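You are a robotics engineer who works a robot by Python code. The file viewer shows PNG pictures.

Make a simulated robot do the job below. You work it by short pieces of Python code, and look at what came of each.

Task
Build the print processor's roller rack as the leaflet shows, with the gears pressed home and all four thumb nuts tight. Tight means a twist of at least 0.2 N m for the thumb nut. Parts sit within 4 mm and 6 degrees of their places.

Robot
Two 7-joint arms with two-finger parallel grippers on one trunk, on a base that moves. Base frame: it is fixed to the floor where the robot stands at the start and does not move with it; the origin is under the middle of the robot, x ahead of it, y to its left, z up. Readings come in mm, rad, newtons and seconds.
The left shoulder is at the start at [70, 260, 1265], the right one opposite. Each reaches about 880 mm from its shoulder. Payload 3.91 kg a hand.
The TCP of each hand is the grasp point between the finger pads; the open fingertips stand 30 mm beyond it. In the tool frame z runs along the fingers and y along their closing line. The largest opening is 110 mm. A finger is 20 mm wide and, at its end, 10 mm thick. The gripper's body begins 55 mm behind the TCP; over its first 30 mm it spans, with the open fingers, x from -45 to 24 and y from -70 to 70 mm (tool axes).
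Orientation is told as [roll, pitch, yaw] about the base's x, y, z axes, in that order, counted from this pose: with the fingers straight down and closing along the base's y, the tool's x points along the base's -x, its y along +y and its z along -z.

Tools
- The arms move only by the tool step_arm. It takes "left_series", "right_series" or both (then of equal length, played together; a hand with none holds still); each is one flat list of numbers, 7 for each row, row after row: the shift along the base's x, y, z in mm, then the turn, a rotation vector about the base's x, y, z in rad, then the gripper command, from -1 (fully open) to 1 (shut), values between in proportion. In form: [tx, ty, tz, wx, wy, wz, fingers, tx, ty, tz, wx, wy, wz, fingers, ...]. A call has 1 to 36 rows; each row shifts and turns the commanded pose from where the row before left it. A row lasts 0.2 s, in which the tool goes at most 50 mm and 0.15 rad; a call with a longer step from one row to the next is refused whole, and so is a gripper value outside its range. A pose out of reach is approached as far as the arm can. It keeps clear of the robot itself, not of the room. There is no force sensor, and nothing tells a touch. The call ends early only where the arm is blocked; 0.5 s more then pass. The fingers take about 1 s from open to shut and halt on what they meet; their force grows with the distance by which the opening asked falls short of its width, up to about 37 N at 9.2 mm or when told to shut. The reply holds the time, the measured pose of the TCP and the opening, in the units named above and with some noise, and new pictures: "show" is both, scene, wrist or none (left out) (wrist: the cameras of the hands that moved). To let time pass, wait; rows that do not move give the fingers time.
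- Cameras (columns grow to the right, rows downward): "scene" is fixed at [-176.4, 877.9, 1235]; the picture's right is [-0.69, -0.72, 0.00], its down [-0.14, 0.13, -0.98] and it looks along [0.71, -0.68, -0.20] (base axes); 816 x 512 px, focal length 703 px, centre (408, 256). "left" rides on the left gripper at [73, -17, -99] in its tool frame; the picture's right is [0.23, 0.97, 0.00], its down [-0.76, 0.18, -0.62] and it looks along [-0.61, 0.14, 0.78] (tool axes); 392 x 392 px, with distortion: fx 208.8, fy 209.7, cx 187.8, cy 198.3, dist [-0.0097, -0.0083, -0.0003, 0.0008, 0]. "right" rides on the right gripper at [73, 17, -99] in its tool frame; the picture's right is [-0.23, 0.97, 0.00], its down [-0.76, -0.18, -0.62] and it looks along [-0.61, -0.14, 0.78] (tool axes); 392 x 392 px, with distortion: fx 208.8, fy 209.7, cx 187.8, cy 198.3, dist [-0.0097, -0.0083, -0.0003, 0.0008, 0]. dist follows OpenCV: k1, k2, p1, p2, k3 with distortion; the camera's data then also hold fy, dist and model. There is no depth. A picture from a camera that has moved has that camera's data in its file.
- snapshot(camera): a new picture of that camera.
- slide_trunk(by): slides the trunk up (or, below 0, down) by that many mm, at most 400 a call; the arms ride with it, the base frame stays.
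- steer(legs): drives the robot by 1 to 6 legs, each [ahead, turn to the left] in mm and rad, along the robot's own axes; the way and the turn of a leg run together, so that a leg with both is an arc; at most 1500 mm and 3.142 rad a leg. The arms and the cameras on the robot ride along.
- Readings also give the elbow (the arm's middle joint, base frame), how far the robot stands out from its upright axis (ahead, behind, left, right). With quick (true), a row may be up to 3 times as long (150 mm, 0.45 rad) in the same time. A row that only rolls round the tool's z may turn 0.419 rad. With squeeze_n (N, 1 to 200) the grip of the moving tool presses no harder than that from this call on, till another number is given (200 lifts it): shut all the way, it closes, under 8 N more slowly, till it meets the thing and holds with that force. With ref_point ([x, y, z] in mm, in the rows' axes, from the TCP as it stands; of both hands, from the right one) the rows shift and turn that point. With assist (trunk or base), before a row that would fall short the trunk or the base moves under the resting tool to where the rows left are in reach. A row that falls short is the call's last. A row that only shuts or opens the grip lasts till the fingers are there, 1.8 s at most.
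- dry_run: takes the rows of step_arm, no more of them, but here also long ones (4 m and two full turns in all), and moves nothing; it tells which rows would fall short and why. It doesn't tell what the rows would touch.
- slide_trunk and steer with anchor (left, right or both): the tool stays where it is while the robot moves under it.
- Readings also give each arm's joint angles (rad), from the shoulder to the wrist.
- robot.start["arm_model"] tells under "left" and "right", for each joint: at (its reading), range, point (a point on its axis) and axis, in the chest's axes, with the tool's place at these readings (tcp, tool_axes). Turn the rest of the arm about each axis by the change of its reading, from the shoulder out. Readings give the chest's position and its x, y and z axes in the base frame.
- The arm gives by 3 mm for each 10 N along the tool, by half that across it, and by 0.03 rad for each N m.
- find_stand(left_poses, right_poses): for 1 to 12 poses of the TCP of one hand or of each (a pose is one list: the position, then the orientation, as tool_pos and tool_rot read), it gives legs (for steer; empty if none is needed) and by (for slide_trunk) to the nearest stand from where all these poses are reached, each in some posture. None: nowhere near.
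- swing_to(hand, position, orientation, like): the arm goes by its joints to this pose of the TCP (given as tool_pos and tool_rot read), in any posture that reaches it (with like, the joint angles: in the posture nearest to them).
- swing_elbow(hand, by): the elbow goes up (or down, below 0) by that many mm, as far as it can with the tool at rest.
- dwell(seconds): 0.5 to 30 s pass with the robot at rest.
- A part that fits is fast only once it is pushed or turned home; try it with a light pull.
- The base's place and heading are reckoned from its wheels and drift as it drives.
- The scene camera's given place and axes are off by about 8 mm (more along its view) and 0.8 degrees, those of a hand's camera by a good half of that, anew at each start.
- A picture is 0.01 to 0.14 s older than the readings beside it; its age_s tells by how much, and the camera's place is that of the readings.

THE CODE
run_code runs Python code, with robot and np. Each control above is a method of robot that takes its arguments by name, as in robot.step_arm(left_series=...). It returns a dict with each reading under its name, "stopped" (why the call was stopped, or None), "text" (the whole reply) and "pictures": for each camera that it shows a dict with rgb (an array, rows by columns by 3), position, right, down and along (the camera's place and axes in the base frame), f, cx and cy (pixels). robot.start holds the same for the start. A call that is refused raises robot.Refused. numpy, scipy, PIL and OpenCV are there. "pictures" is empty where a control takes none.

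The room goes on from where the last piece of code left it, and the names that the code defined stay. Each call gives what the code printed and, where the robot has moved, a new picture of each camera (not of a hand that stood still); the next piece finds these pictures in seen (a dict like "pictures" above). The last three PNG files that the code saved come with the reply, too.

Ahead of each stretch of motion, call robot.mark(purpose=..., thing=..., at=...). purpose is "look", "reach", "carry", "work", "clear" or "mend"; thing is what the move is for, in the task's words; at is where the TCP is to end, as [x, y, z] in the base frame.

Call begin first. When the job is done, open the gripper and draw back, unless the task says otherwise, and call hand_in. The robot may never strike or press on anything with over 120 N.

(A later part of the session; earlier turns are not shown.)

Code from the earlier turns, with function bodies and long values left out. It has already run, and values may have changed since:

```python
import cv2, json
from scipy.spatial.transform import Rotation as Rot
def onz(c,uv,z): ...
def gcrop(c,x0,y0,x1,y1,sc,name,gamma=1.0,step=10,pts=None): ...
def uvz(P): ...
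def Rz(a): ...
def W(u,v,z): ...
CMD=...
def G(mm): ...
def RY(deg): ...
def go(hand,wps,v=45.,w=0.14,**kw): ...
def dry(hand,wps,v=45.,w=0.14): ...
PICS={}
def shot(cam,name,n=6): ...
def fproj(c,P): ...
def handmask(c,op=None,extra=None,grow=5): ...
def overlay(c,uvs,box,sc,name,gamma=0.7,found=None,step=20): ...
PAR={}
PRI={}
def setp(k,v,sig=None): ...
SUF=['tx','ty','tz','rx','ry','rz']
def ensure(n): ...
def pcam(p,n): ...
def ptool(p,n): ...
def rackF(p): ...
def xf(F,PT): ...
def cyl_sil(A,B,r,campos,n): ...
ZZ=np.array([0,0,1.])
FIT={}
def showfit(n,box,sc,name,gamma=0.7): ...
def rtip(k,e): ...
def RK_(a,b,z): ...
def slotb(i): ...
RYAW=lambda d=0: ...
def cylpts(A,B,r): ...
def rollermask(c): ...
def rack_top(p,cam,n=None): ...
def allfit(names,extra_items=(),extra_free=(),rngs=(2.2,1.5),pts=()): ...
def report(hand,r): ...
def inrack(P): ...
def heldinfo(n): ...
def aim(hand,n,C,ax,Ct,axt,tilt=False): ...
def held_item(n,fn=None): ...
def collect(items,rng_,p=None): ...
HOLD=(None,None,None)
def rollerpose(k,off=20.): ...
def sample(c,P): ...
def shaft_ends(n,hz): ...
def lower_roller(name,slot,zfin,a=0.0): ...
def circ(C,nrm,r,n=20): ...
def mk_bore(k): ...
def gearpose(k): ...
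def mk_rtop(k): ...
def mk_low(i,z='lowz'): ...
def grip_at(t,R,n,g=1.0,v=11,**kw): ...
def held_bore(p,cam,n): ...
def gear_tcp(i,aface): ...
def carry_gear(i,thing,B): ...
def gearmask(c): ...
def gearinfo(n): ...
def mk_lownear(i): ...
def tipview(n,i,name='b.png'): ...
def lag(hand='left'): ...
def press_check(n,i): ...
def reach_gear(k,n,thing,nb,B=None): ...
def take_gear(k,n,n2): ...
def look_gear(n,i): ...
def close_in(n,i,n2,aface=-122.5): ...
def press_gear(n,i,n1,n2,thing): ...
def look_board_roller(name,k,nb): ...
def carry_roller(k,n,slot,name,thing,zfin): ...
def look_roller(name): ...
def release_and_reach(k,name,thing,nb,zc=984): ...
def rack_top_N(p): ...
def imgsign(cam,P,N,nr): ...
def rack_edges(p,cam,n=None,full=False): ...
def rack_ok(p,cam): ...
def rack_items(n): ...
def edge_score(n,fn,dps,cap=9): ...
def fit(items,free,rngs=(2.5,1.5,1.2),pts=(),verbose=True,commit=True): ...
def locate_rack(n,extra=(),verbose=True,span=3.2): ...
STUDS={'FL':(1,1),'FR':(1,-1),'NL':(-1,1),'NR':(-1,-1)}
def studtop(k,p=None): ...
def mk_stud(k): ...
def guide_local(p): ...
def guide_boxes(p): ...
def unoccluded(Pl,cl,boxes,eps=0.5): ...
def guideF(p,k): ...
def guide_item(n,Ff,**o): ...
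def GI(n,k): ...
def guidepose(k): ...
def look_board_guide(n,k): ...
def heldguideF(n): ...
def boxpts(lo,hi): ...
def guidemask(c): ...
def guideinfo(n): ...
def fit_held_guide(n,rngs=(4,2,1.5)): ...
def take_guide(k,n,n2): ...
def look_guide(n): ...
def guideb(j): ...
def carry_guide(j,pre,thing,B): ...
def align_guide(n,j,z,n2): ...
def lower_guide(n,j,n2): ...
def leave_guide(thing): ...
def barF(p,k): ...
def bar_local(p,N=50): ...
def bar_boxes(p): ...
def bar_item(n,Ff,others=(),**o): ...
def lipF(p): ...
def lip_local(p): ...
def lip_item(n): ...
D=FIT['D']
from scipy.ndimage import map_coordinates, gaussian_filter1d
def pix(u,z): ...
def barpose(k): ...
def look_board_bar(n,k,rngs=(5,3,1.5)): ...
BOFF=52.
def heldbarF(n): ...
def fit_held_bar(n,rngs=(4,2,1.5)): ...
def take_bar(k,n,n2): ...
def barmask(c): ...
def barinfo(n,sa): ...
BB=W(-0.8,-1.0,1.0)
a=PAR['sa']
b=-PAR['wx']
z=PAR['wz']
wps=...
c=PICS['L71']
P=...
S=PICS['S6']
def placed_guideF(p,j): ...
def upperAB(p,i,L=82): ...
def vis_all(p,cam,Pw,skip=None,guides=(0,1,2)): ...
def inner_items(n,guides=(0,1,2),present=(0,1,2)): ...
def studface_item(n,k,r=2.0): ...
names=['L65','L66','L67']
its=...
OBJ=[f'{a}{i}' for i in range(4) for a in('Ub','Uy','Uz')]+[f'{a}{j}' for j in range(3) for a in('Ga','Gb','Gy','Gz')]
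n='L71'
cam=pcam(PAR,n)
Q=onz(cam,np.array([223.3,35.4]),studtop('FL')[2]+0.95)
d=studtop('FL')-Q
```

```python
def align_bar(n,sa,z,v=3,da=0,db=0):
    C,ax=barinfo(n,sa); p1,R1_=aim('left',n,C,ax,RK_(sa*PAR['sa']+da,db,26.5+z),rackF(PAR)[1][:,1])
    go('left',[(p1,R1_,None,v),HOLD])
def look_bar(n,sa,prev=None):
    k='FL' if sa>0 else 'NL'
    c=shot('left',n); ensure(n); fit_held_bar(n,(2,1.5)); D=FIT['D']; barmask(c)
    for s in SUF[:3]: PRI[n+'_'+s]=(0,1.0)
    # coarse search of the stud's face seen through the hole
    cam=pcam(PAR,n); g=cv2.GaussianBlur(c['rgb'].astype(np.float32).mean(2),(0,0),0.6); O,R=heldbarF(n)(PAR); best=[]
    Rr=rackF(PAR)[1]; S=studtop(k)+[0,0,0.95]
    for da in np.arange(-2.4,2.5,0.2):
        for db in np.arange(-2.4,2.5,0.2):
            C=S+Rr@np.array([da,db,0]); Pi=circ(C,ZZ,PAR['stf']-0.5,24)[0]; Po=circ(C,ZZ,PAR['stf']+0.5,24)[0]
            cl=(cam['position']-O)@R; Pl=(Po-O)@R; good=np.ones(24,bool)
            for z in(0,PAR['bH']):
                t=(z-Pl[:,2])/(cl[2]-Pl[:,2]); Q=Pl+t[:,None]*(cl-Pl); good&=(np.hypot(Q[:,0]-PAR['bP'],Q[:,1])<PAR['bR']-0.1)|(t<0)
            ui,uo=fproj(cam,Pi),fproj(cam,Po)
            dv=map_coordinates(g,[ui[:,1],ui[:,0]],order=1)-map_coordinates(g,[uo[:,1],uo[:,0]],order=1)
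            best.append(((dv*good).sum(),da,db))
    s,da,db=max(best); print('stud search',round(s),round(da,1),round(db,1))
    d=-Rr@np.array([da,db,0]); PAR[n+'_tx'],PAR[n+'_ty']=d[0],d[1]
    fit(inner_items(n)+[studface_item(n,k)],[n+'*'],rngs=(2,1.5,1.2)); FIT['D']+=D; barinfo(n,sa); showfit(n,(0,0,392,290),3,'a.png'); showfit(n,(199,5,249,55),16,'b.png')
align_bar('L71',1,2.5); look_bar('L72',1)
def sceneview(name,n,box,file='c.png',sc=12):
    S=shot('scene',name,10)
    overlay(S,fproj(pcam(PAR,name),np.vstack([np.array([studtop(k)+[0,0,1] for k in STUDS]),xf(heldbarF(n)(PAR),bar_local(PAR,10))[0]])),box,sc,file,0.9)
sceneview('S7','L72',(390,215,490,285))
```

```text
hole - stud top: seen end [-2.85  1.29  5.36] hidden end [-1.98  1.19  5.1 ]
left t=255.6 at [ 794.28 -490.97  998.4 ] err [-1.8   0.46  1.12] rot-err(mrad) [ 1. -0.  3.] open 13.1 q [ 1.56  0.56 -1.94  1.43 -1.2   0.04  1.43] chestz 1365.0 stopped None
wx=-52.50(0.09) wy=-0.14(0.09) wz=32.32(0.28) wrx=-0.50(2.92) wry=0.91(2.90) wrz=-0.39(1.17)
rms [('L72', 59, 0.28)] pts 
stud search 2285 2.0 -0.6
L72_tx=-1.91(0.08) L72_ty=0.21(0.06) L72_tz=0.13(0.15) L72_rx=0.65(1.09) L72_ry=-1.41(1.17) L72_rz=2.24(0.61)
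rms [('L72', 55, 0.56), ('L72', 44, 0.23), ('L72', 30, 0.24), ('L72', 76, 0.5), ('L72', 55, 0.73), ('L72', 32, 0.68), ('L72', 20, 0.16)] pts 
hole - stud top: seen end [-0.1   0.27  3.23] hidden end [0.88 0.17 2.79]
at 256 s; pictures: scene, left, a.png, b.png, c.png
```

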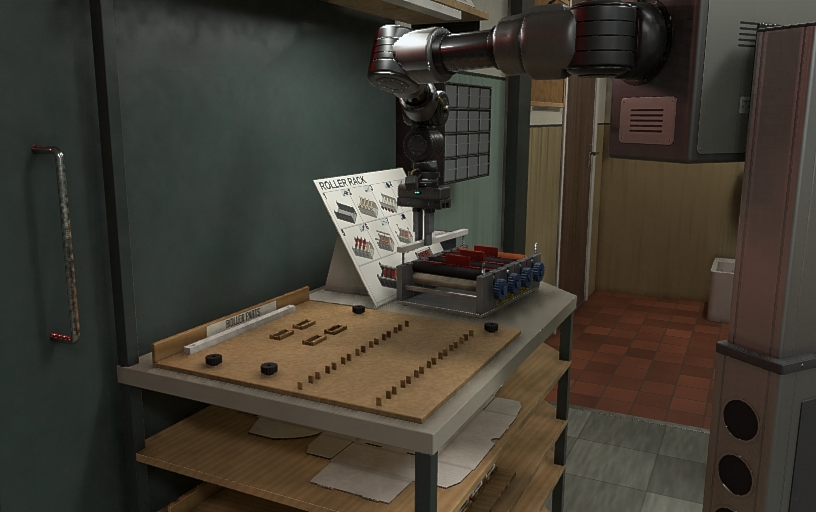

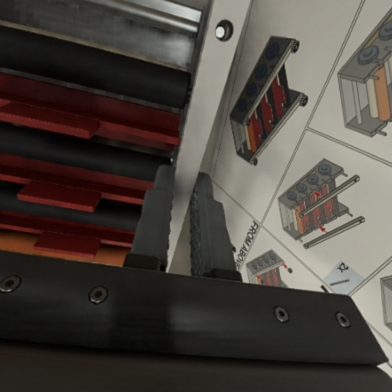

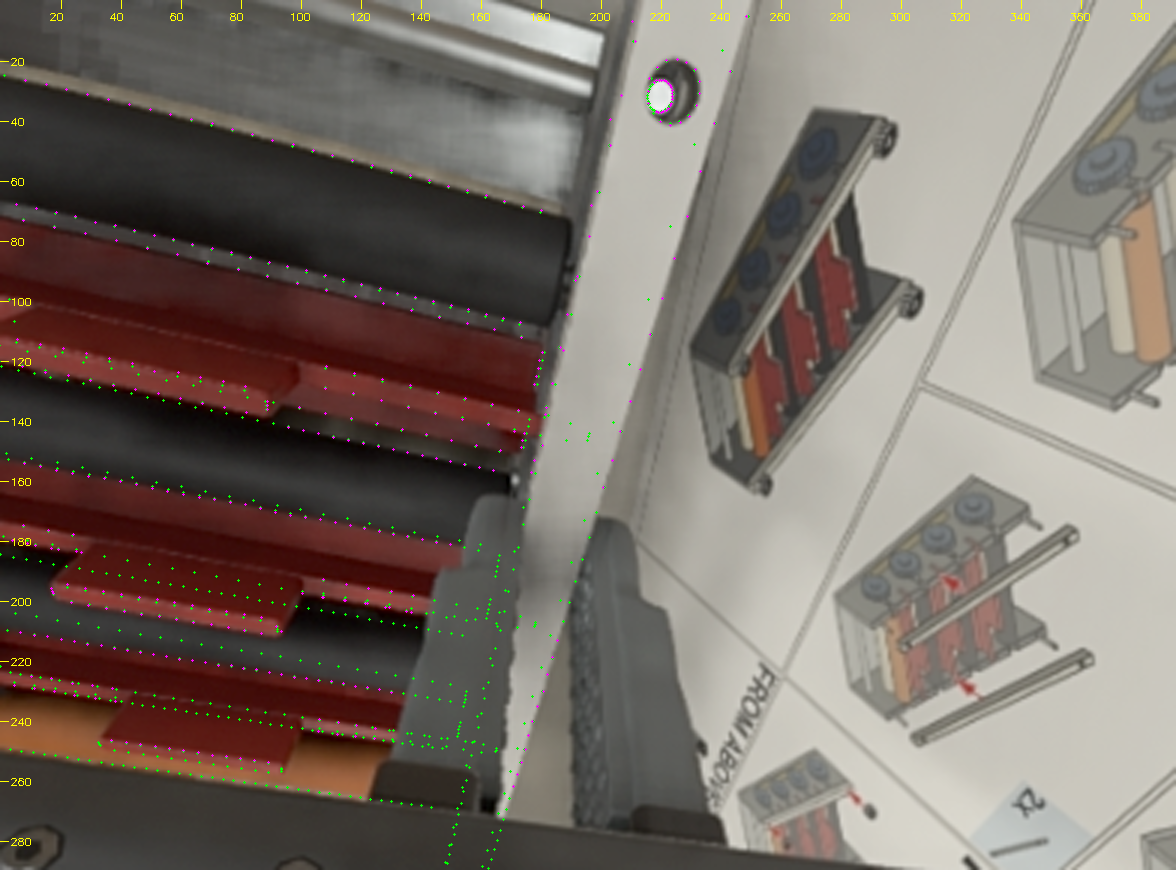

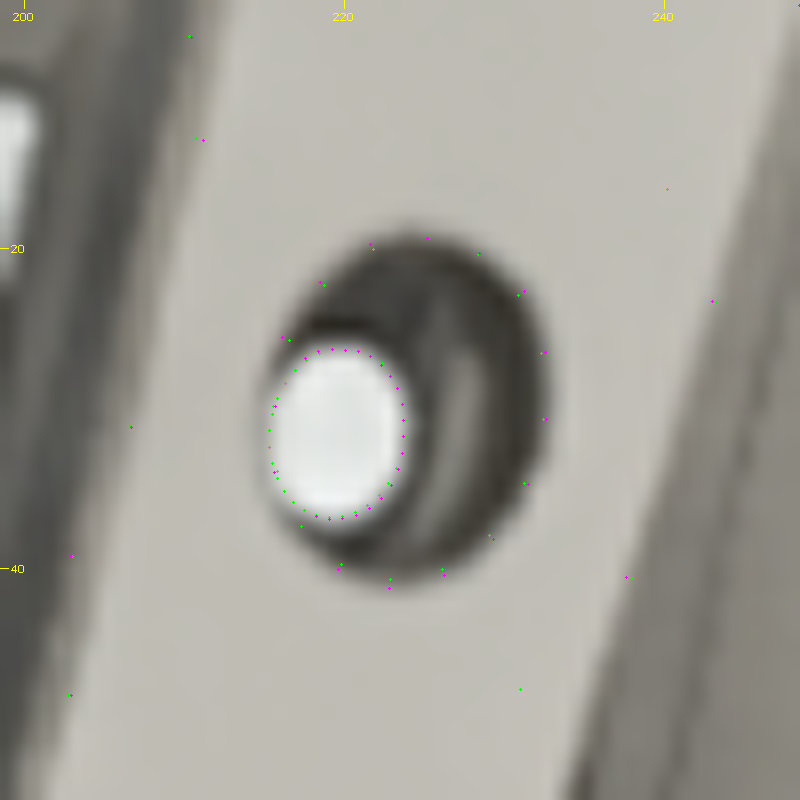

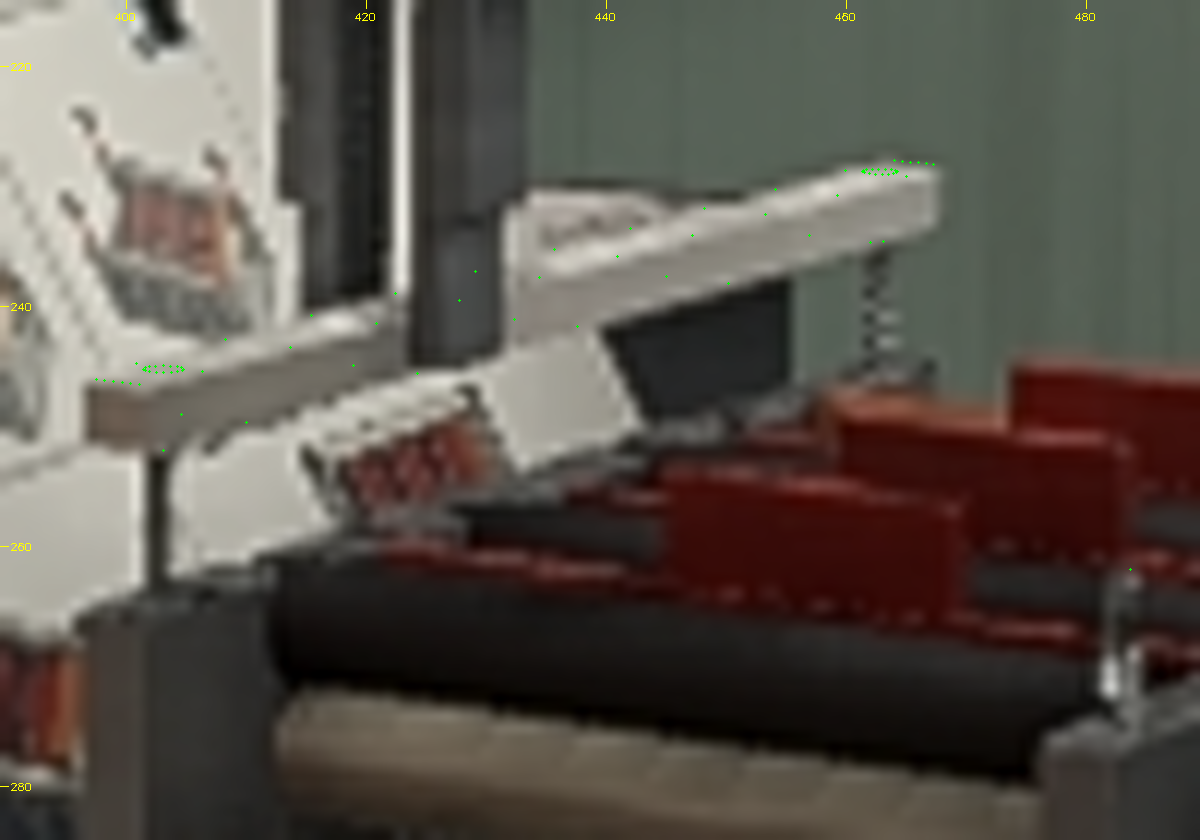

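```python
C,ax=barinfo('L72',1); l0=lag()
p1,R1_=aim('left','L72',C,ax,RK_(PAR['sa'],0,26.5),rackF(PAR)[1][:,1])
go('left',[(p1+[0,0,1.5],R1_,None,2),(p1+[0,0,-5],None,None,2),HOLD]); print('lag',l0,lag())
PRI['wry']=(1,20); look_bar('L73',1); sceneview('S8','L73',(390,215,490,285))
```

```text
hole - stud top: seen end [-0.1   0.27  3.23] hidden end [0.88 0.17 2.79]
left t=256.8 at [ 794.85 -492.03  990.7 ] err [-1.   -0.41  1.43] rot-err(mrad) [ 1. -0.  7.] open 13.1 q [ 1.55  0.56 -1.94  1.42 -1.19  0.04  1.42] chestz 1365.0 stopped None
lag [-1.83  0.27  1.12] [-0.96 -0.51  1.43]
wx=-52.54(0.11) wy=-0.13(0.09) wz=32.33(0.29) wrx=-0.48(2.93) wry=0.63(9.65) wrz=-0.39(1.70)
rms [('L73', 59, 0.33)] pts 
stud search 3797 1.4 -0.8
L73_tx=-1.39(0.07) L73_ty=0.45(0.06) L73_tz=0.51(0.14) L73_rx=0.89(1.08) L73_ry=-1.67(1.16) L73_rz=2.29(0.61)
rms [('L73', 53, 0.6), ('L73', 38, 0.27), ('L73', 34, 0.22), ('L73', 71, 0.35), ('L73', 54, 0.78), ('L73', 18, 0.75), ('L73', 32, 0.23)] pts 
hole - stud top: seen end [-0.19  0.07 -4.  ] hidden end [ 0.61 -0.03 -4.37]
at 257 s; pictures: scene, left, a.png, b.png, c.png
```

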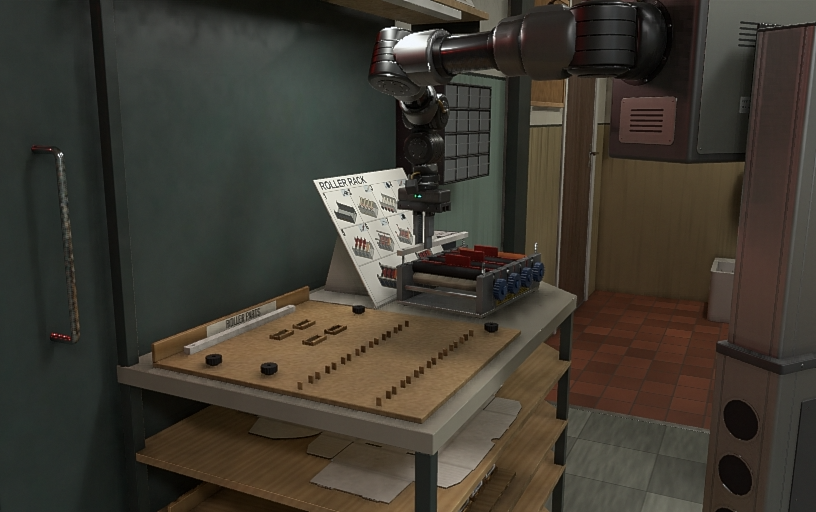

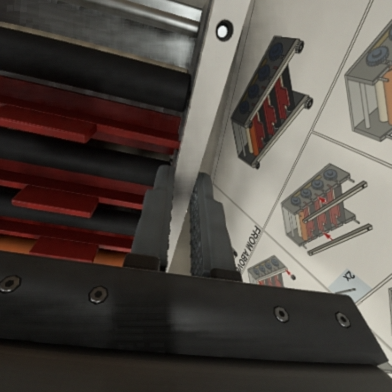

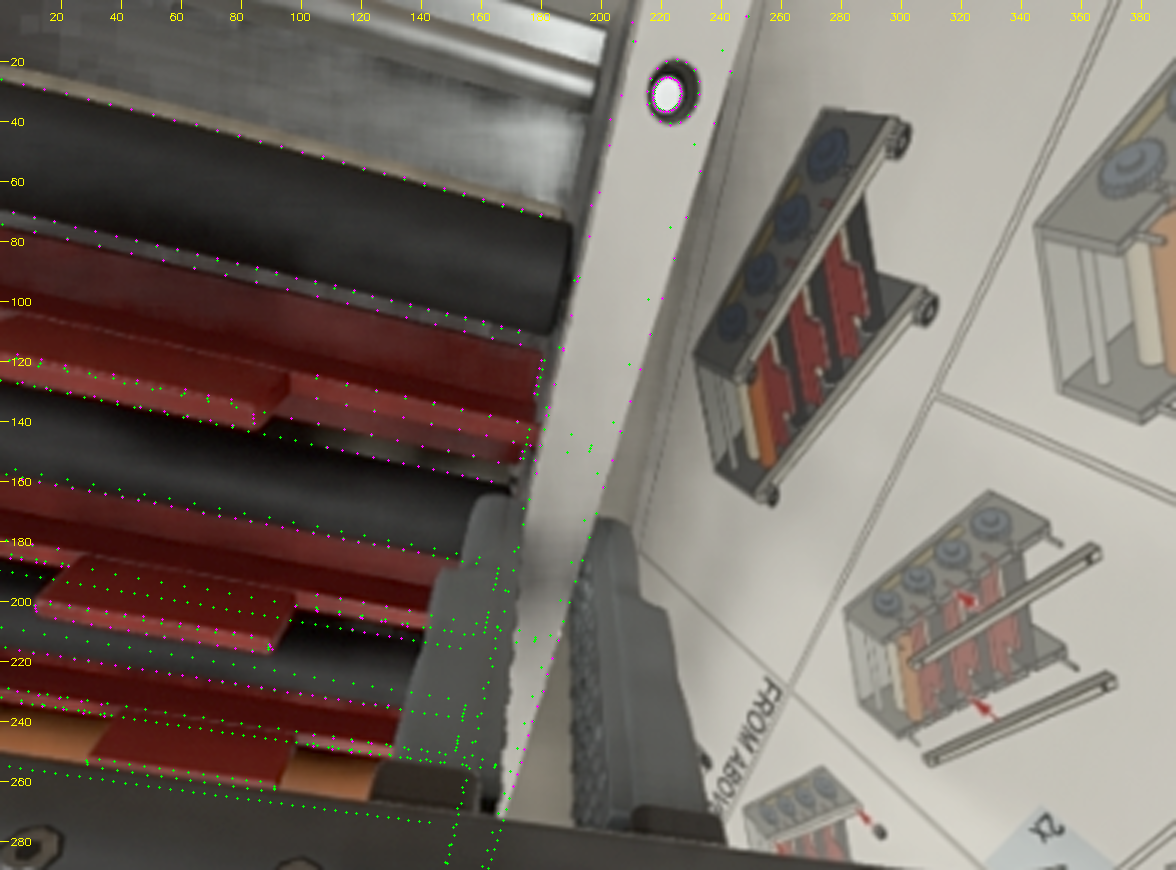

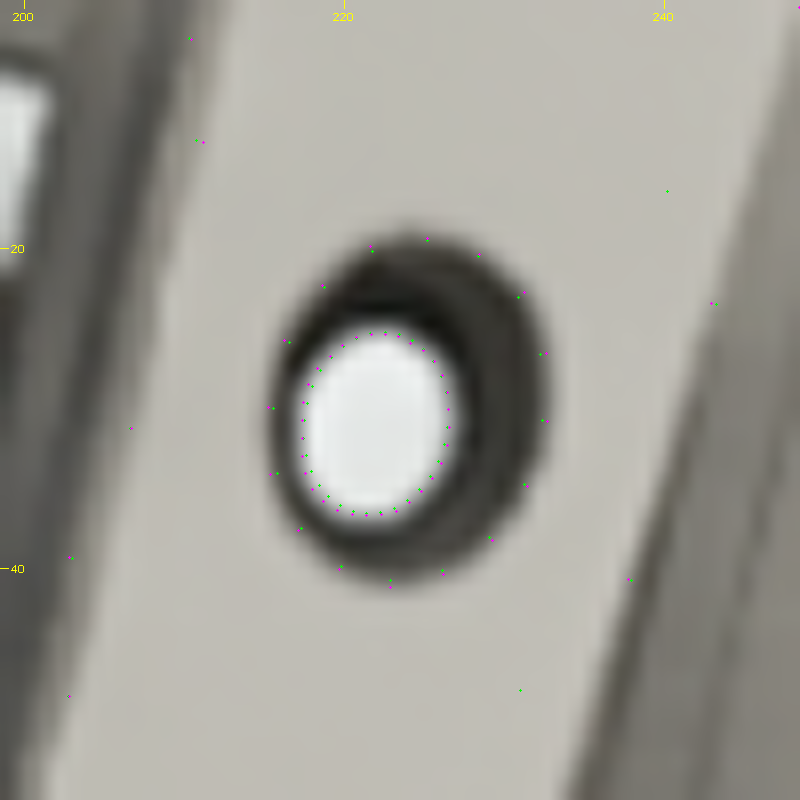

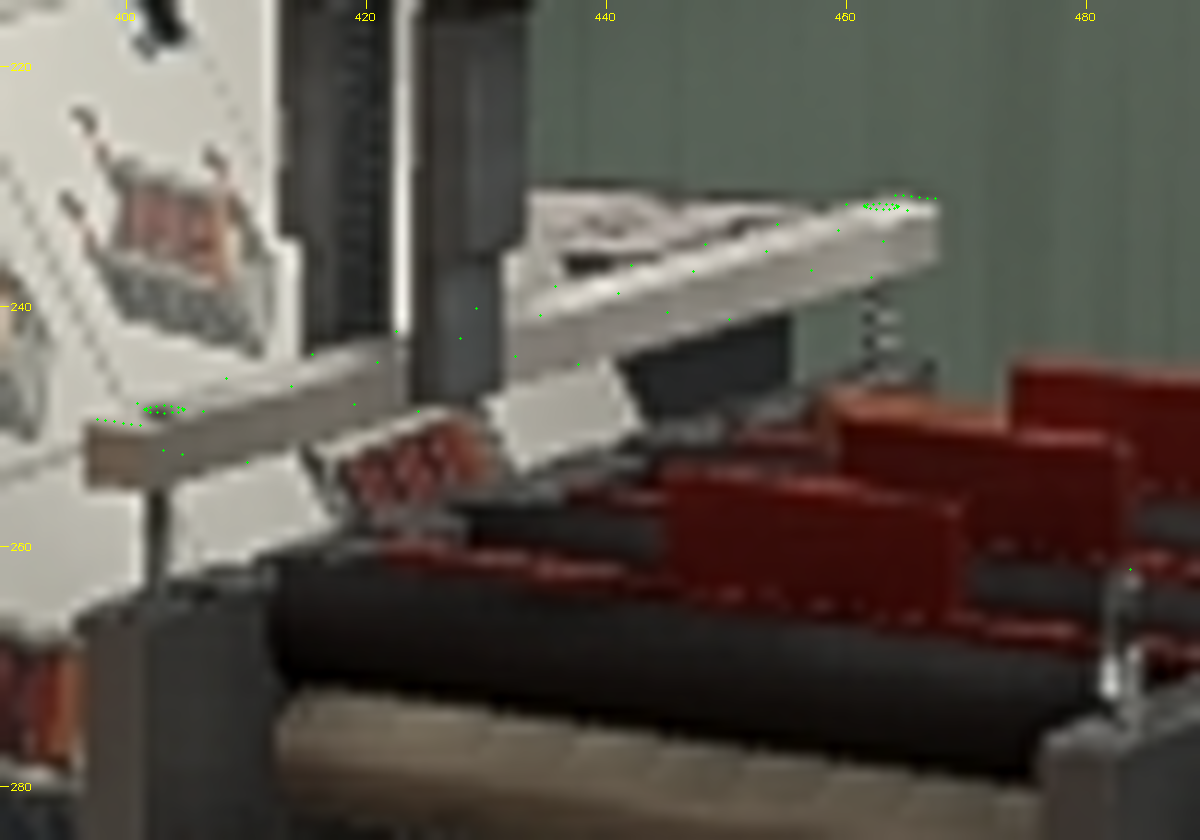

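```python
p=CMD['left']['p'].copy(); l0=lag()
go('left',[(p+[0,0,-18]-0.5*rackF(PAR)[1][:,0],None,None,4.5),(p+[0,0,-22.3]-0.5*rackF(PAR)[1][:,0],None,None,2.2),HOLD]); print('lag',l0,lag())
n='L74'; c=shot('left',n); ensure(n); fit_held_bar(n,(2,1.5)); D=FIT['D']; barmask(c)
for s in SUF: PAR[n+'_'+s]=PAR['L73_'+s]
fit(inner_items(n),[n+'*'],rngs=(2,1.5,1.2)); FIT['D']+=D; barinfo(n,1); showfit(n,(0,0,392,290),3,'a.png')
S=shot('scene','S9',10); gcrop(S,385,215,555,315,8,'c.png',0.8,20)
```

```text
left t=258.5 at [ 793.45 -491.2   970.2 ] err [-1.91  0.37  3.23] rot-err(mrad) [-1. -3.  6.] open 13.1 q [ 1.5   0.55 -1.95  1.39 -1.16  0.02  1.4 ] chestz 1364.1 stopped None
lag [-0.96 -0.51  1.43] [-1.94  0.17  3.23]
wx=-52.72(0.12) wy=-0.10(0.09) wz=32.37(0.29) wrx=-0.59(2.94) wry=-5.23(9.82) wrz=0.64(1.72)
rms [('L74', 56, 0.22)] pts 
L74_tx=-0.75(0.16) L74_ty=-0.65(0.09) L74_tz=-0.49(0.16) L74_rx=-0.58(1.19) L74_ry=-0.06(1.33) L74_rz=0.01(1.01)
rms [('L74', 46, 0.24), ('L74', 34, 0.24), ('L74', 26, 0.72), ('L74', 52, 0.61), ('L74', 36, 0.71)] pts 
hole - stud top: seen end [ -0.39  -1.6  -25.6 ] hidden end [ -0.77  -1.69 -23.56]
at 259 s; pictures: scene, left, a.png, c.png
```

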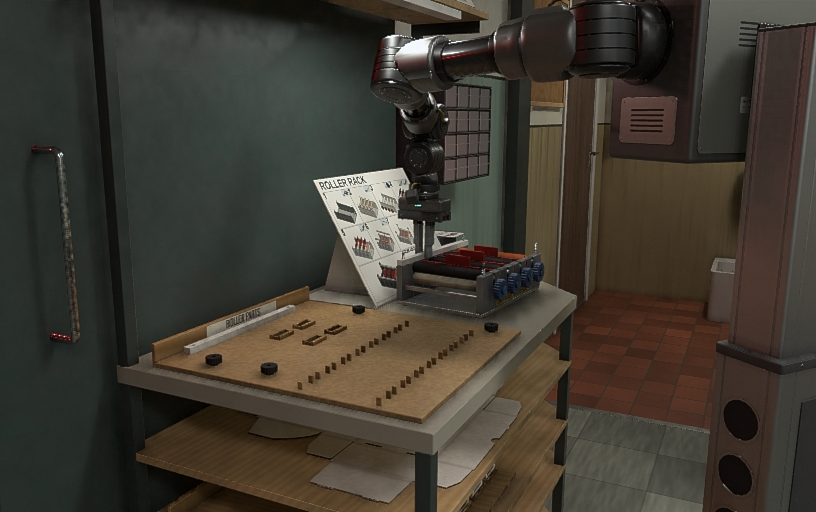

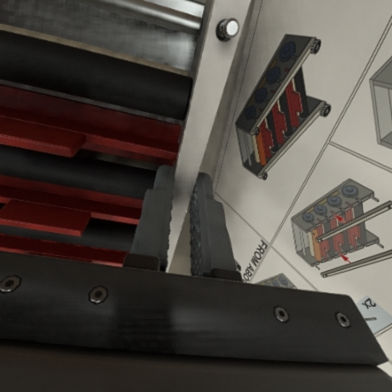

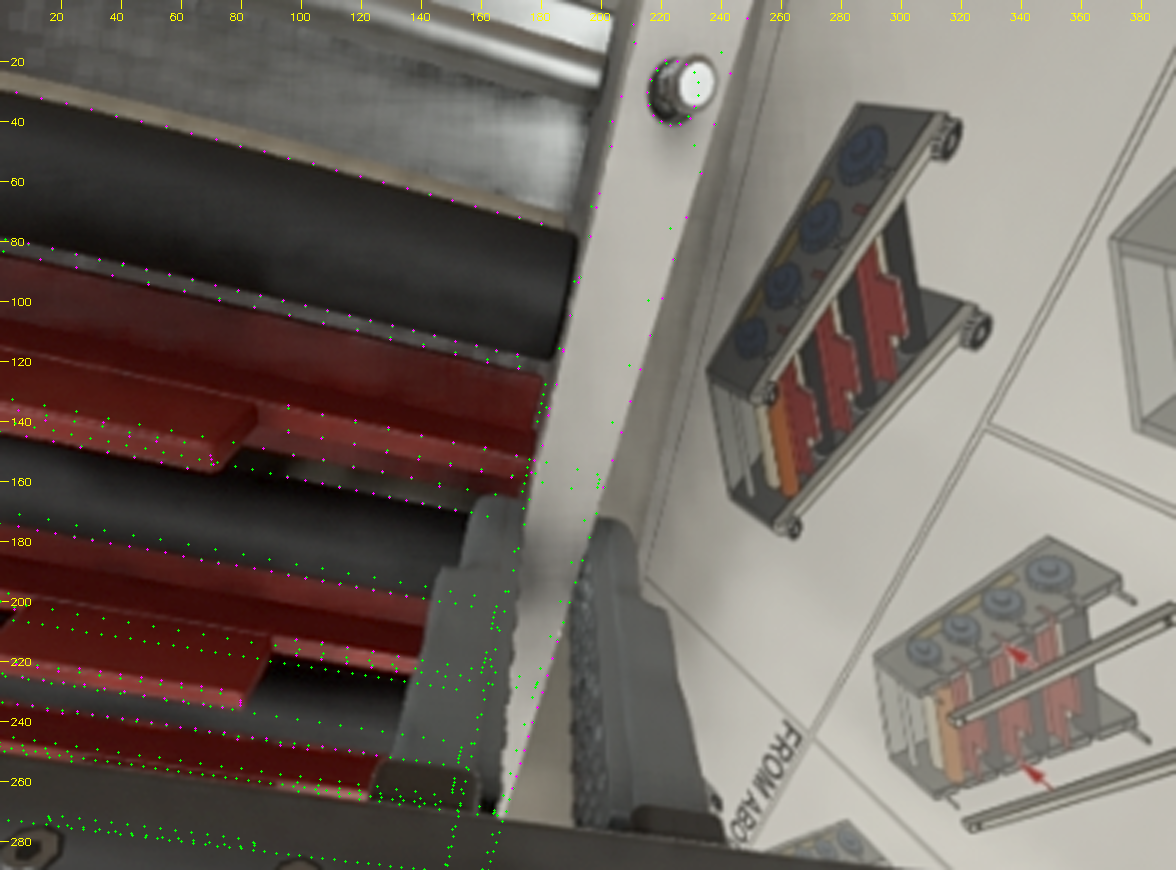

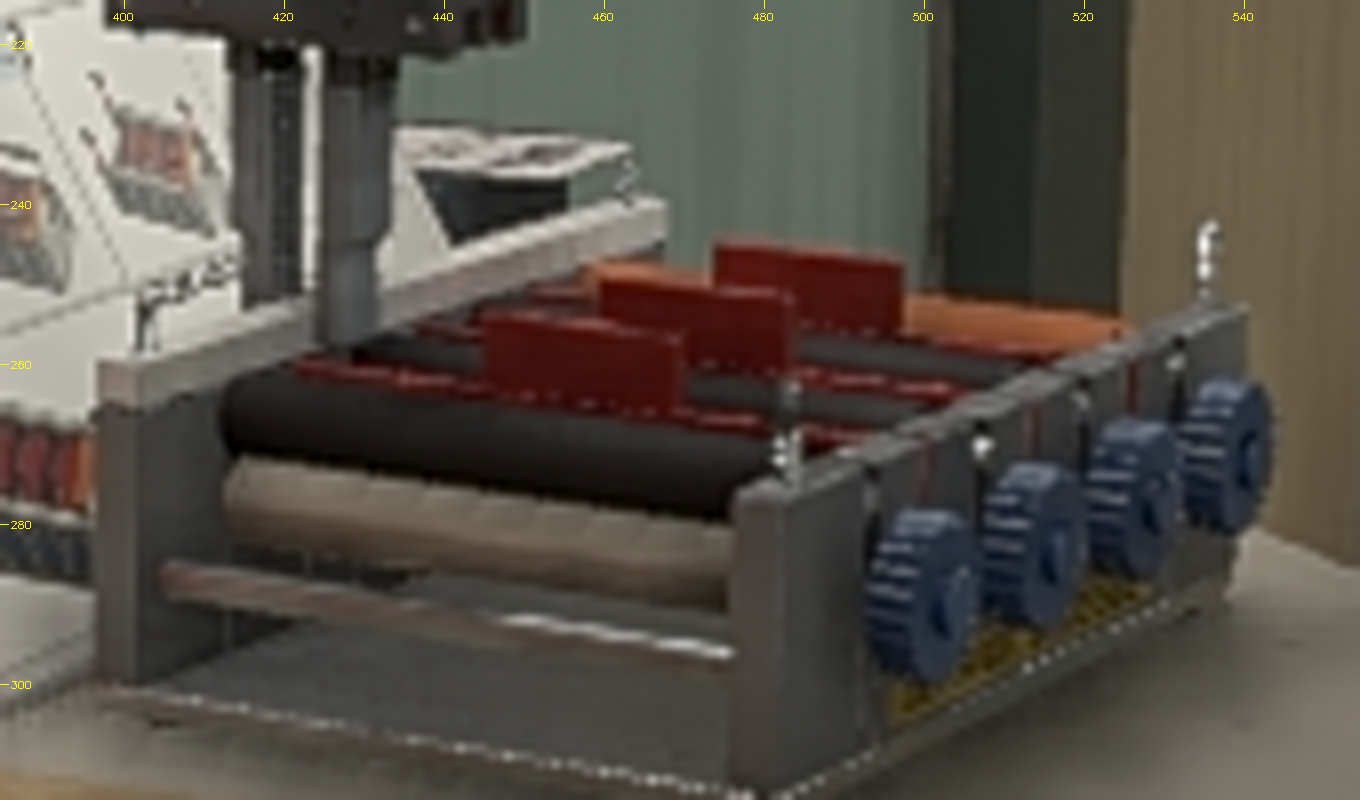

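```python
def dragpose(up=0.,du=0.):
    O,Rb=barF(PAR,'B2'); R=Rot.from_rotvec(-np.radians(5)*Rb[:,0]).as_matrix()@RY(-180+PAR['B2yaw'])
    return O+Rb@np.array([BOFF,-(3+du),PAR['bH']+up])-R@np.array([0,10,30.]),R
t,R=dragpose(0); print(uvz(t),uvz(R[:,2]),uvz(R[:,1]))
p=CMD['left']['p'].copy()
BB=W(-1.8,-0.5,1.5)
wps=[(W(850,-280,1005),RY(-93),None),(W(935,-70,965),R,G(20)),(dragpose(30,-2)[0]-BB,R,None,35),(dragpose(12,-2)[0]-BB,None,None,9),HOLD]
print(dry('left',[(p+[0,0,40],None,None)]+wps+[(t,None,None)]))
robot.mark(purpose='clear',thing='first tie bar',at=list(p+[0,0,42]))
go('left',[(None,None,G(21)),(p+[0,0,12],None,None,12),(p+[0,0,42],None,None,30)],quiet=True)
robot.mark(purpose='reach',thing='second tie bar',at=list(t))
go('left',wps)
look_board_bar('L75','B2')
tt,RR=ptool(PAR,'L75'); O,Rb=barF(PAR,'B2'); print('pad corner in bar frame',(tt+RR@np.array([0,PICS['L75']['open']/2,30])-O)@Rb)
S=shot('scene','S10',10); gcrop(S,385,215,555,315,8,'c.png',0.8,20)
```

```text
[952.95 -30.54 898.8 ] [ 0.09  0.   -1.  ] [1.   0.01 0.09]
every row is in reach
left t=263.8 at [951.89 -31.04 909.5 ] err [-0.86 -0.98  0.2 ] rot-err(mrad) [ 3. -2. -1.] open 21.2 q [ 1.27  1.11 -2.15  0.75 -0.74  0.43  0.56] chestz 1364.3 stopped None
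B2u=964.12(0.08) B2v=-82.59(0.10) B2yaw=90.46(0.05)
rms [('L75', 96, 0.23)] pts 
tool-target [-12.3   -0.01  19.2 ]
pad corner in bar frame [52.12 -0.91 22.55]
at 264 s; pictures: scene, left, a.png, c.png
```

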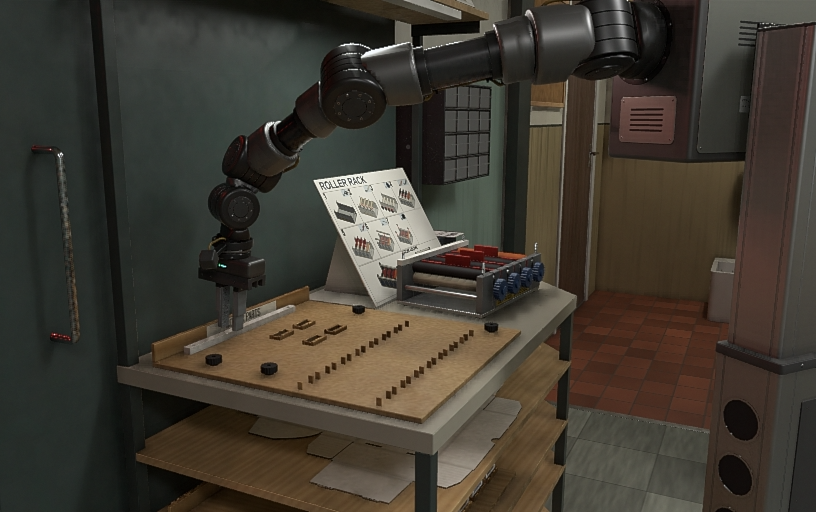

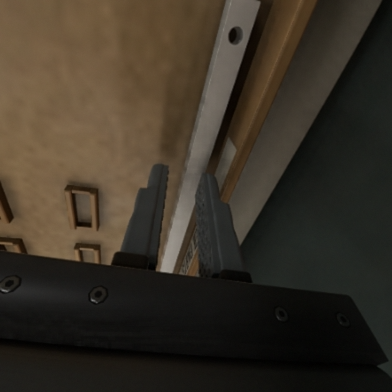

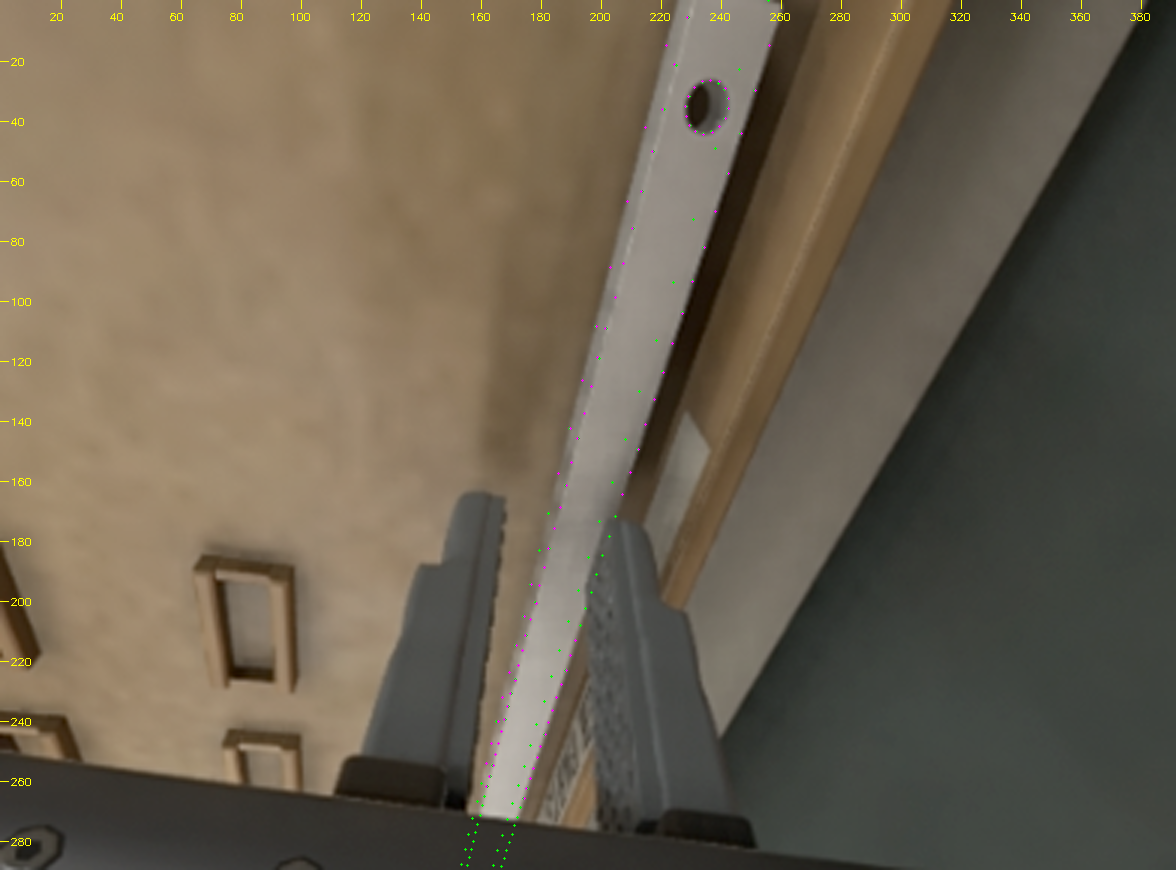

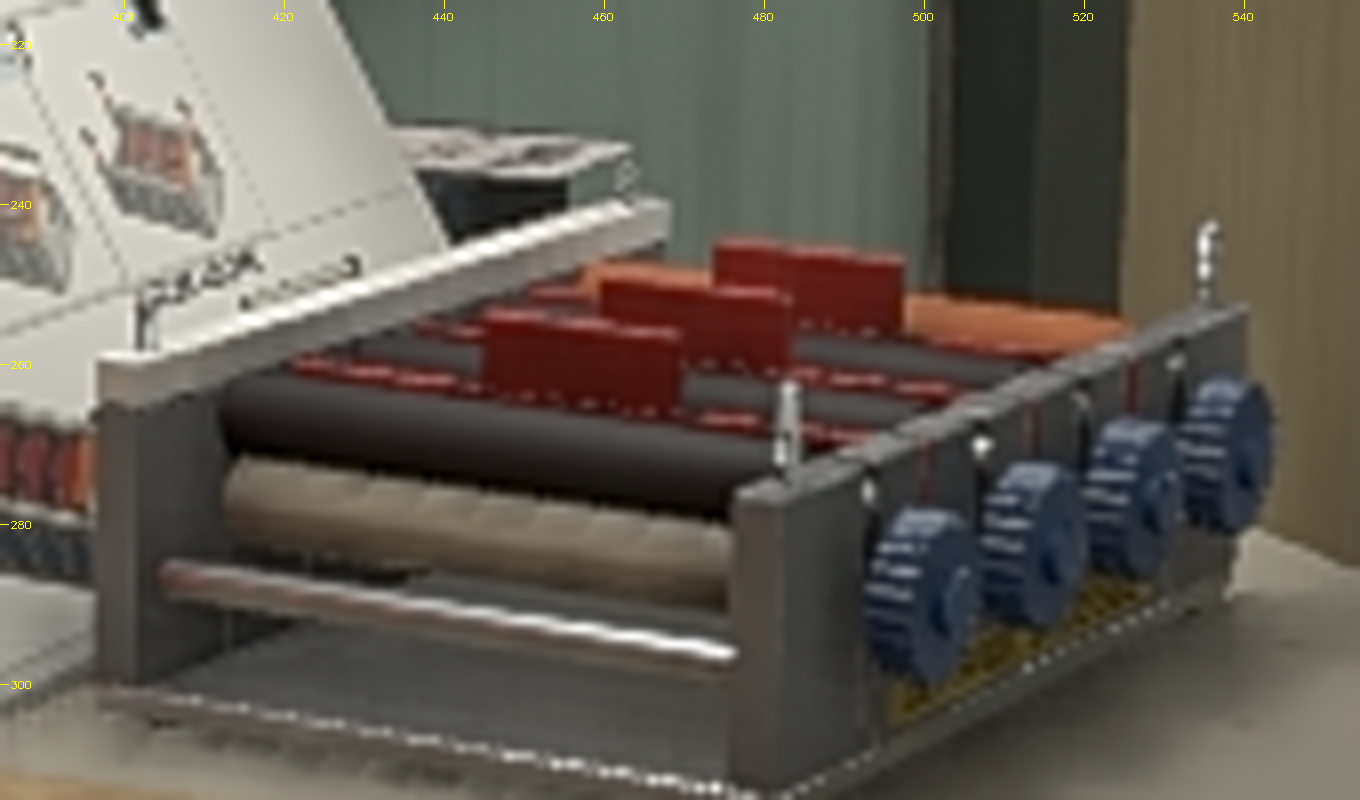

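```python
O,Rb=barF(PAR,'B2'); eu=-Rb[:,1]
p=CMD['left']['p'].copy(); p1=p+1.5*eu+[0,0,-14.3]
robot.mark(purpose='work',thing='second tie bar (slide it off the lip)',at=list(p1-14*eu))
go('left',[(p1+[0,0,5],None,None,5),(p1,None,None,2.5)]); 
go('left',[(p1-14*eu,None,None,3.5)])
c=shot('left','L76'); ensure('L76')
P=xf(barF(PAR,'B2'),bar_local(PAR))[0]
overlay(c,fproj(pcam(PAR,'L76'),P),(100,0,392,290),4,'a.png')
```

```text
left t=264.9 at [952.38 -30.58 898.7 ] err [-1.87 -0.53  3.7 ] rot-err(mrad) [ 0. -9. -1.] open 21.1 q [ 1.23  1.09 -2.15  0.7  -0.71  0.46  0.57] chestz 1365.2 stopped None
left t=266.0 at [940.31 -32.14 899.7 ] err [ 0.06 -1.99  4.7 ] rot-err(mrad) [  2. -10.   0.] open 21.4 q [ 1.25  1.15 -2.12  0.82 -0.72  0.37  0.58] chestz 1365.0 stopped None
at 266 s; pictures: scene, left, a.png
```

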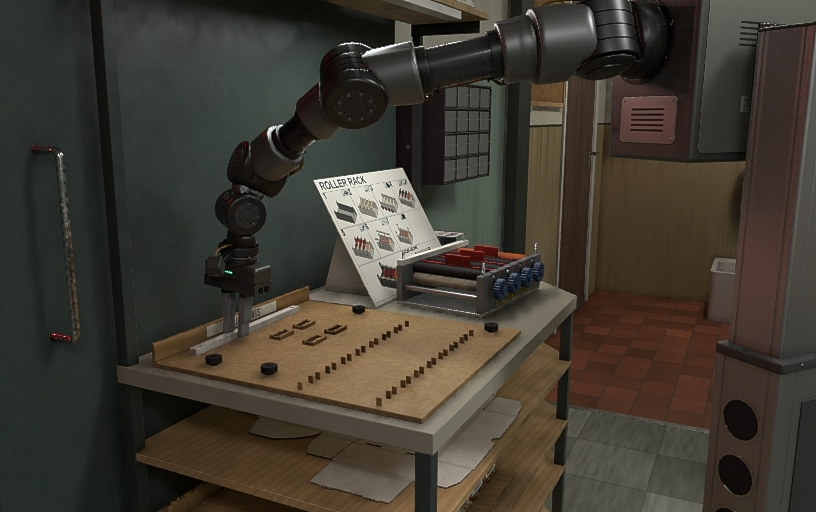

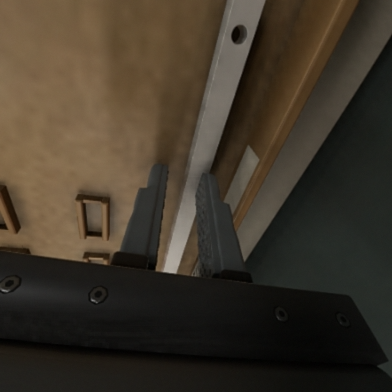

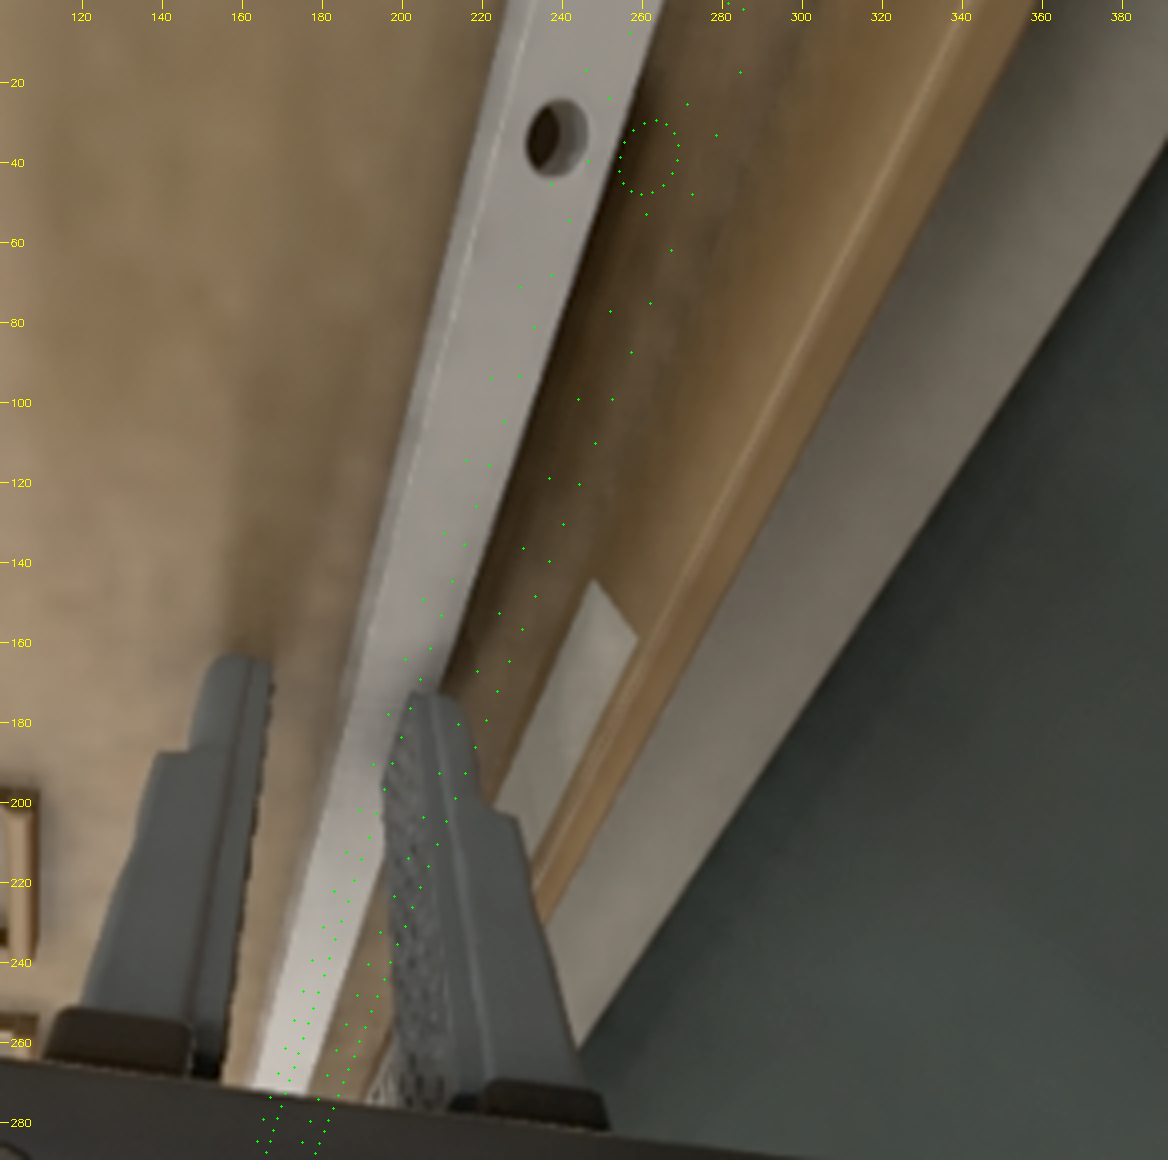

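```python
PAR['B2u']-=11.8
for s_ in('u','v'): PRI['B2'+s_]=(PAR['B2'+s_],3)
fit([bar_item('L76',lambda p:barF(p,'B2'))],['B2u','B2v','B2yaw'],rngs=(4,2.5,1.5))
t,R=barpose('B2'); p=CMD['left']['p'].copy()
BB=W(-1.5,-0.8,1.0)
robot.mark(purpose='reach',thing='second tie bar',at=list(t))
go('left',[(p+[0,0,9],None,None,9),(t+[0,0,15]-BB,R,None,5),HOLD],w=0.04)
look_board_bar('L77','B2',(3,2,1.5))
```

```text
B2u=954.59(0.09) B2v=-83.53(0.10) B2yaw=91.25(0.05)
rms [('L76', 89, 0.26)] pts 
left t=267.8 at [953.94 -30.08 906.3 ] err [-1.01  0.66  1.7 ] rot-err(mrad) [1. 4. 7.] open 20.9 q [ 1.2   0.97 -2.26  0.46 -0.78  0.7   0.56] chestz 1365.5 stopped None
B2u=952.18(0.11) B2v=-82.49(0.10) B2yaw=91.15(0.06)
rms [('L77', 72, 0.23)] pts 
tool-target [ 2.4   0.08 15.85]
at 268 s; pictures: scene, left, a.png
```

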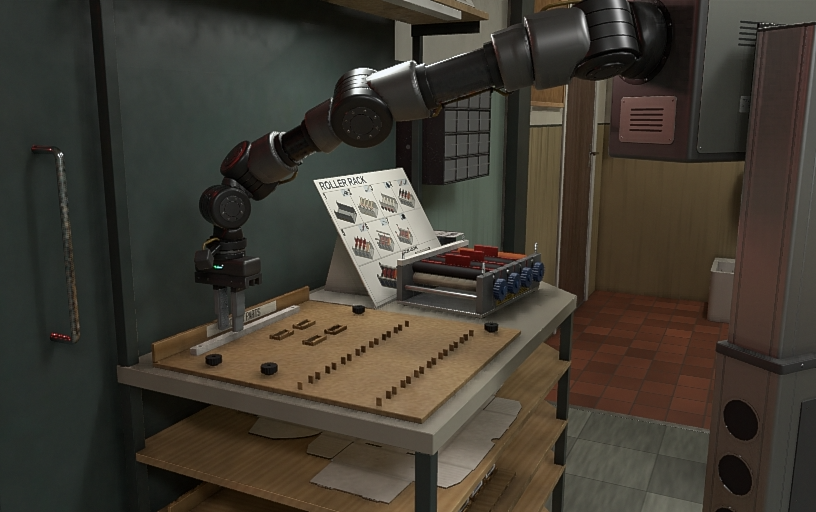

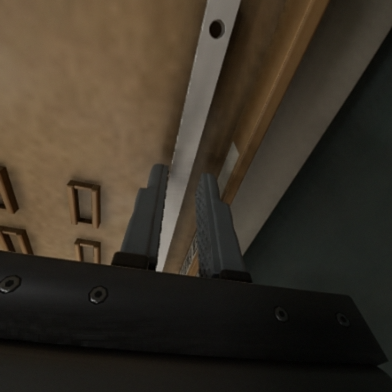

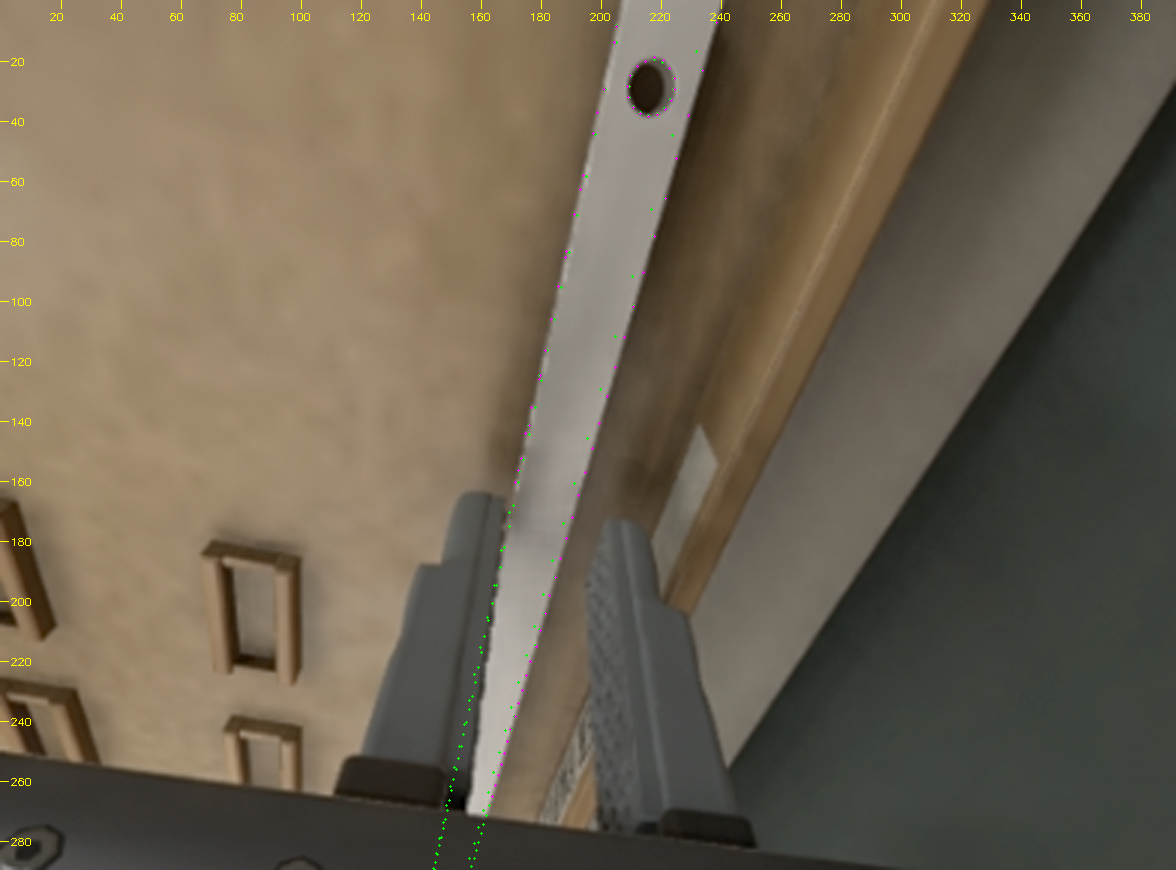

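```python
t,R=barpose('B2'); txt=dry('left',[(t+[0,0,8],R,None),(t+W(1,0,-1.5),R,None)]); print(txt)
print([ (j['at'],j['range']) for j in robot.start['arm_model']['left']['joints']] if 'joints' in robot.start['arm_model']['left'] else robot.start['arm_model']['left'])
if 'every row is in reach' in txt: take_bar('B2','L77','L78')
```

```text
every row is in reach
{'at': [2.18009, 0.37996, -2.00364, 1.46224, -1.45997, 0.57613, 2.56092], 'range': [[-1.15192, 2.96706], [-0.40143, 2.56563], [-2.56563, 2.56563], [0.03491, 2.51327], [-1.46608, 1.46608], [-2.00713, 2.00713], [-3.00197, 3.00197]], 'point': [[69.8, 187.8, 0.1], [69.8, 260.1, 0.1], [156.2, 302.2, 60.4], [373.9, 374.3, 196.6], [533.9, 203.4, 192.0], [569.2, 226.6, 127.0], [569.2, 226.6, 72.0]], 'axis': [[0.0, -1.0, 0.0], [-0.5725, 0.0, 0.8199], [-0.7614, -0.3709, -0.5317], [0.3922, 0.3895, -0.8334], [-0.701, -0.4601, -0.5449], [-0.5487, 0.836, -0.0001], [-0.0002, 0.0001, 1.0]], 'slides': [False, False, False, False, False, False, False], 'tcp': [569.2, 226.6, -63.0], 'tool_axes': [[-1.0, 0.0, -0.0002], [0.0, 1.0, -0.0001], [0.0002, -0.0001, -1.0]]}
left t=270.1 at [955.33 -31.23 890.4 ] err [ 1.67 -0.32  1.91] rot-err(mrad) [1. 3. 4.] open 13.2 q [ 1.17  0.95 -2.28  0.42 -0.73  0.74  0.58] chestz 1357.1 stopped None
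grip offset [ 3.79 -1.06 -0.05]
expected [-51.02  -3.98  31.46]
wx=-52.55(0.09) wy=0.02(0.12) wz=31.10(0.54) wrx=-0.63(2.94) wry=2.34(2.91) wrz=8.90(1.25)
rms [('L78', 59, 0.39)] pts
at 270 s; pictures: scene, left, a.png
```

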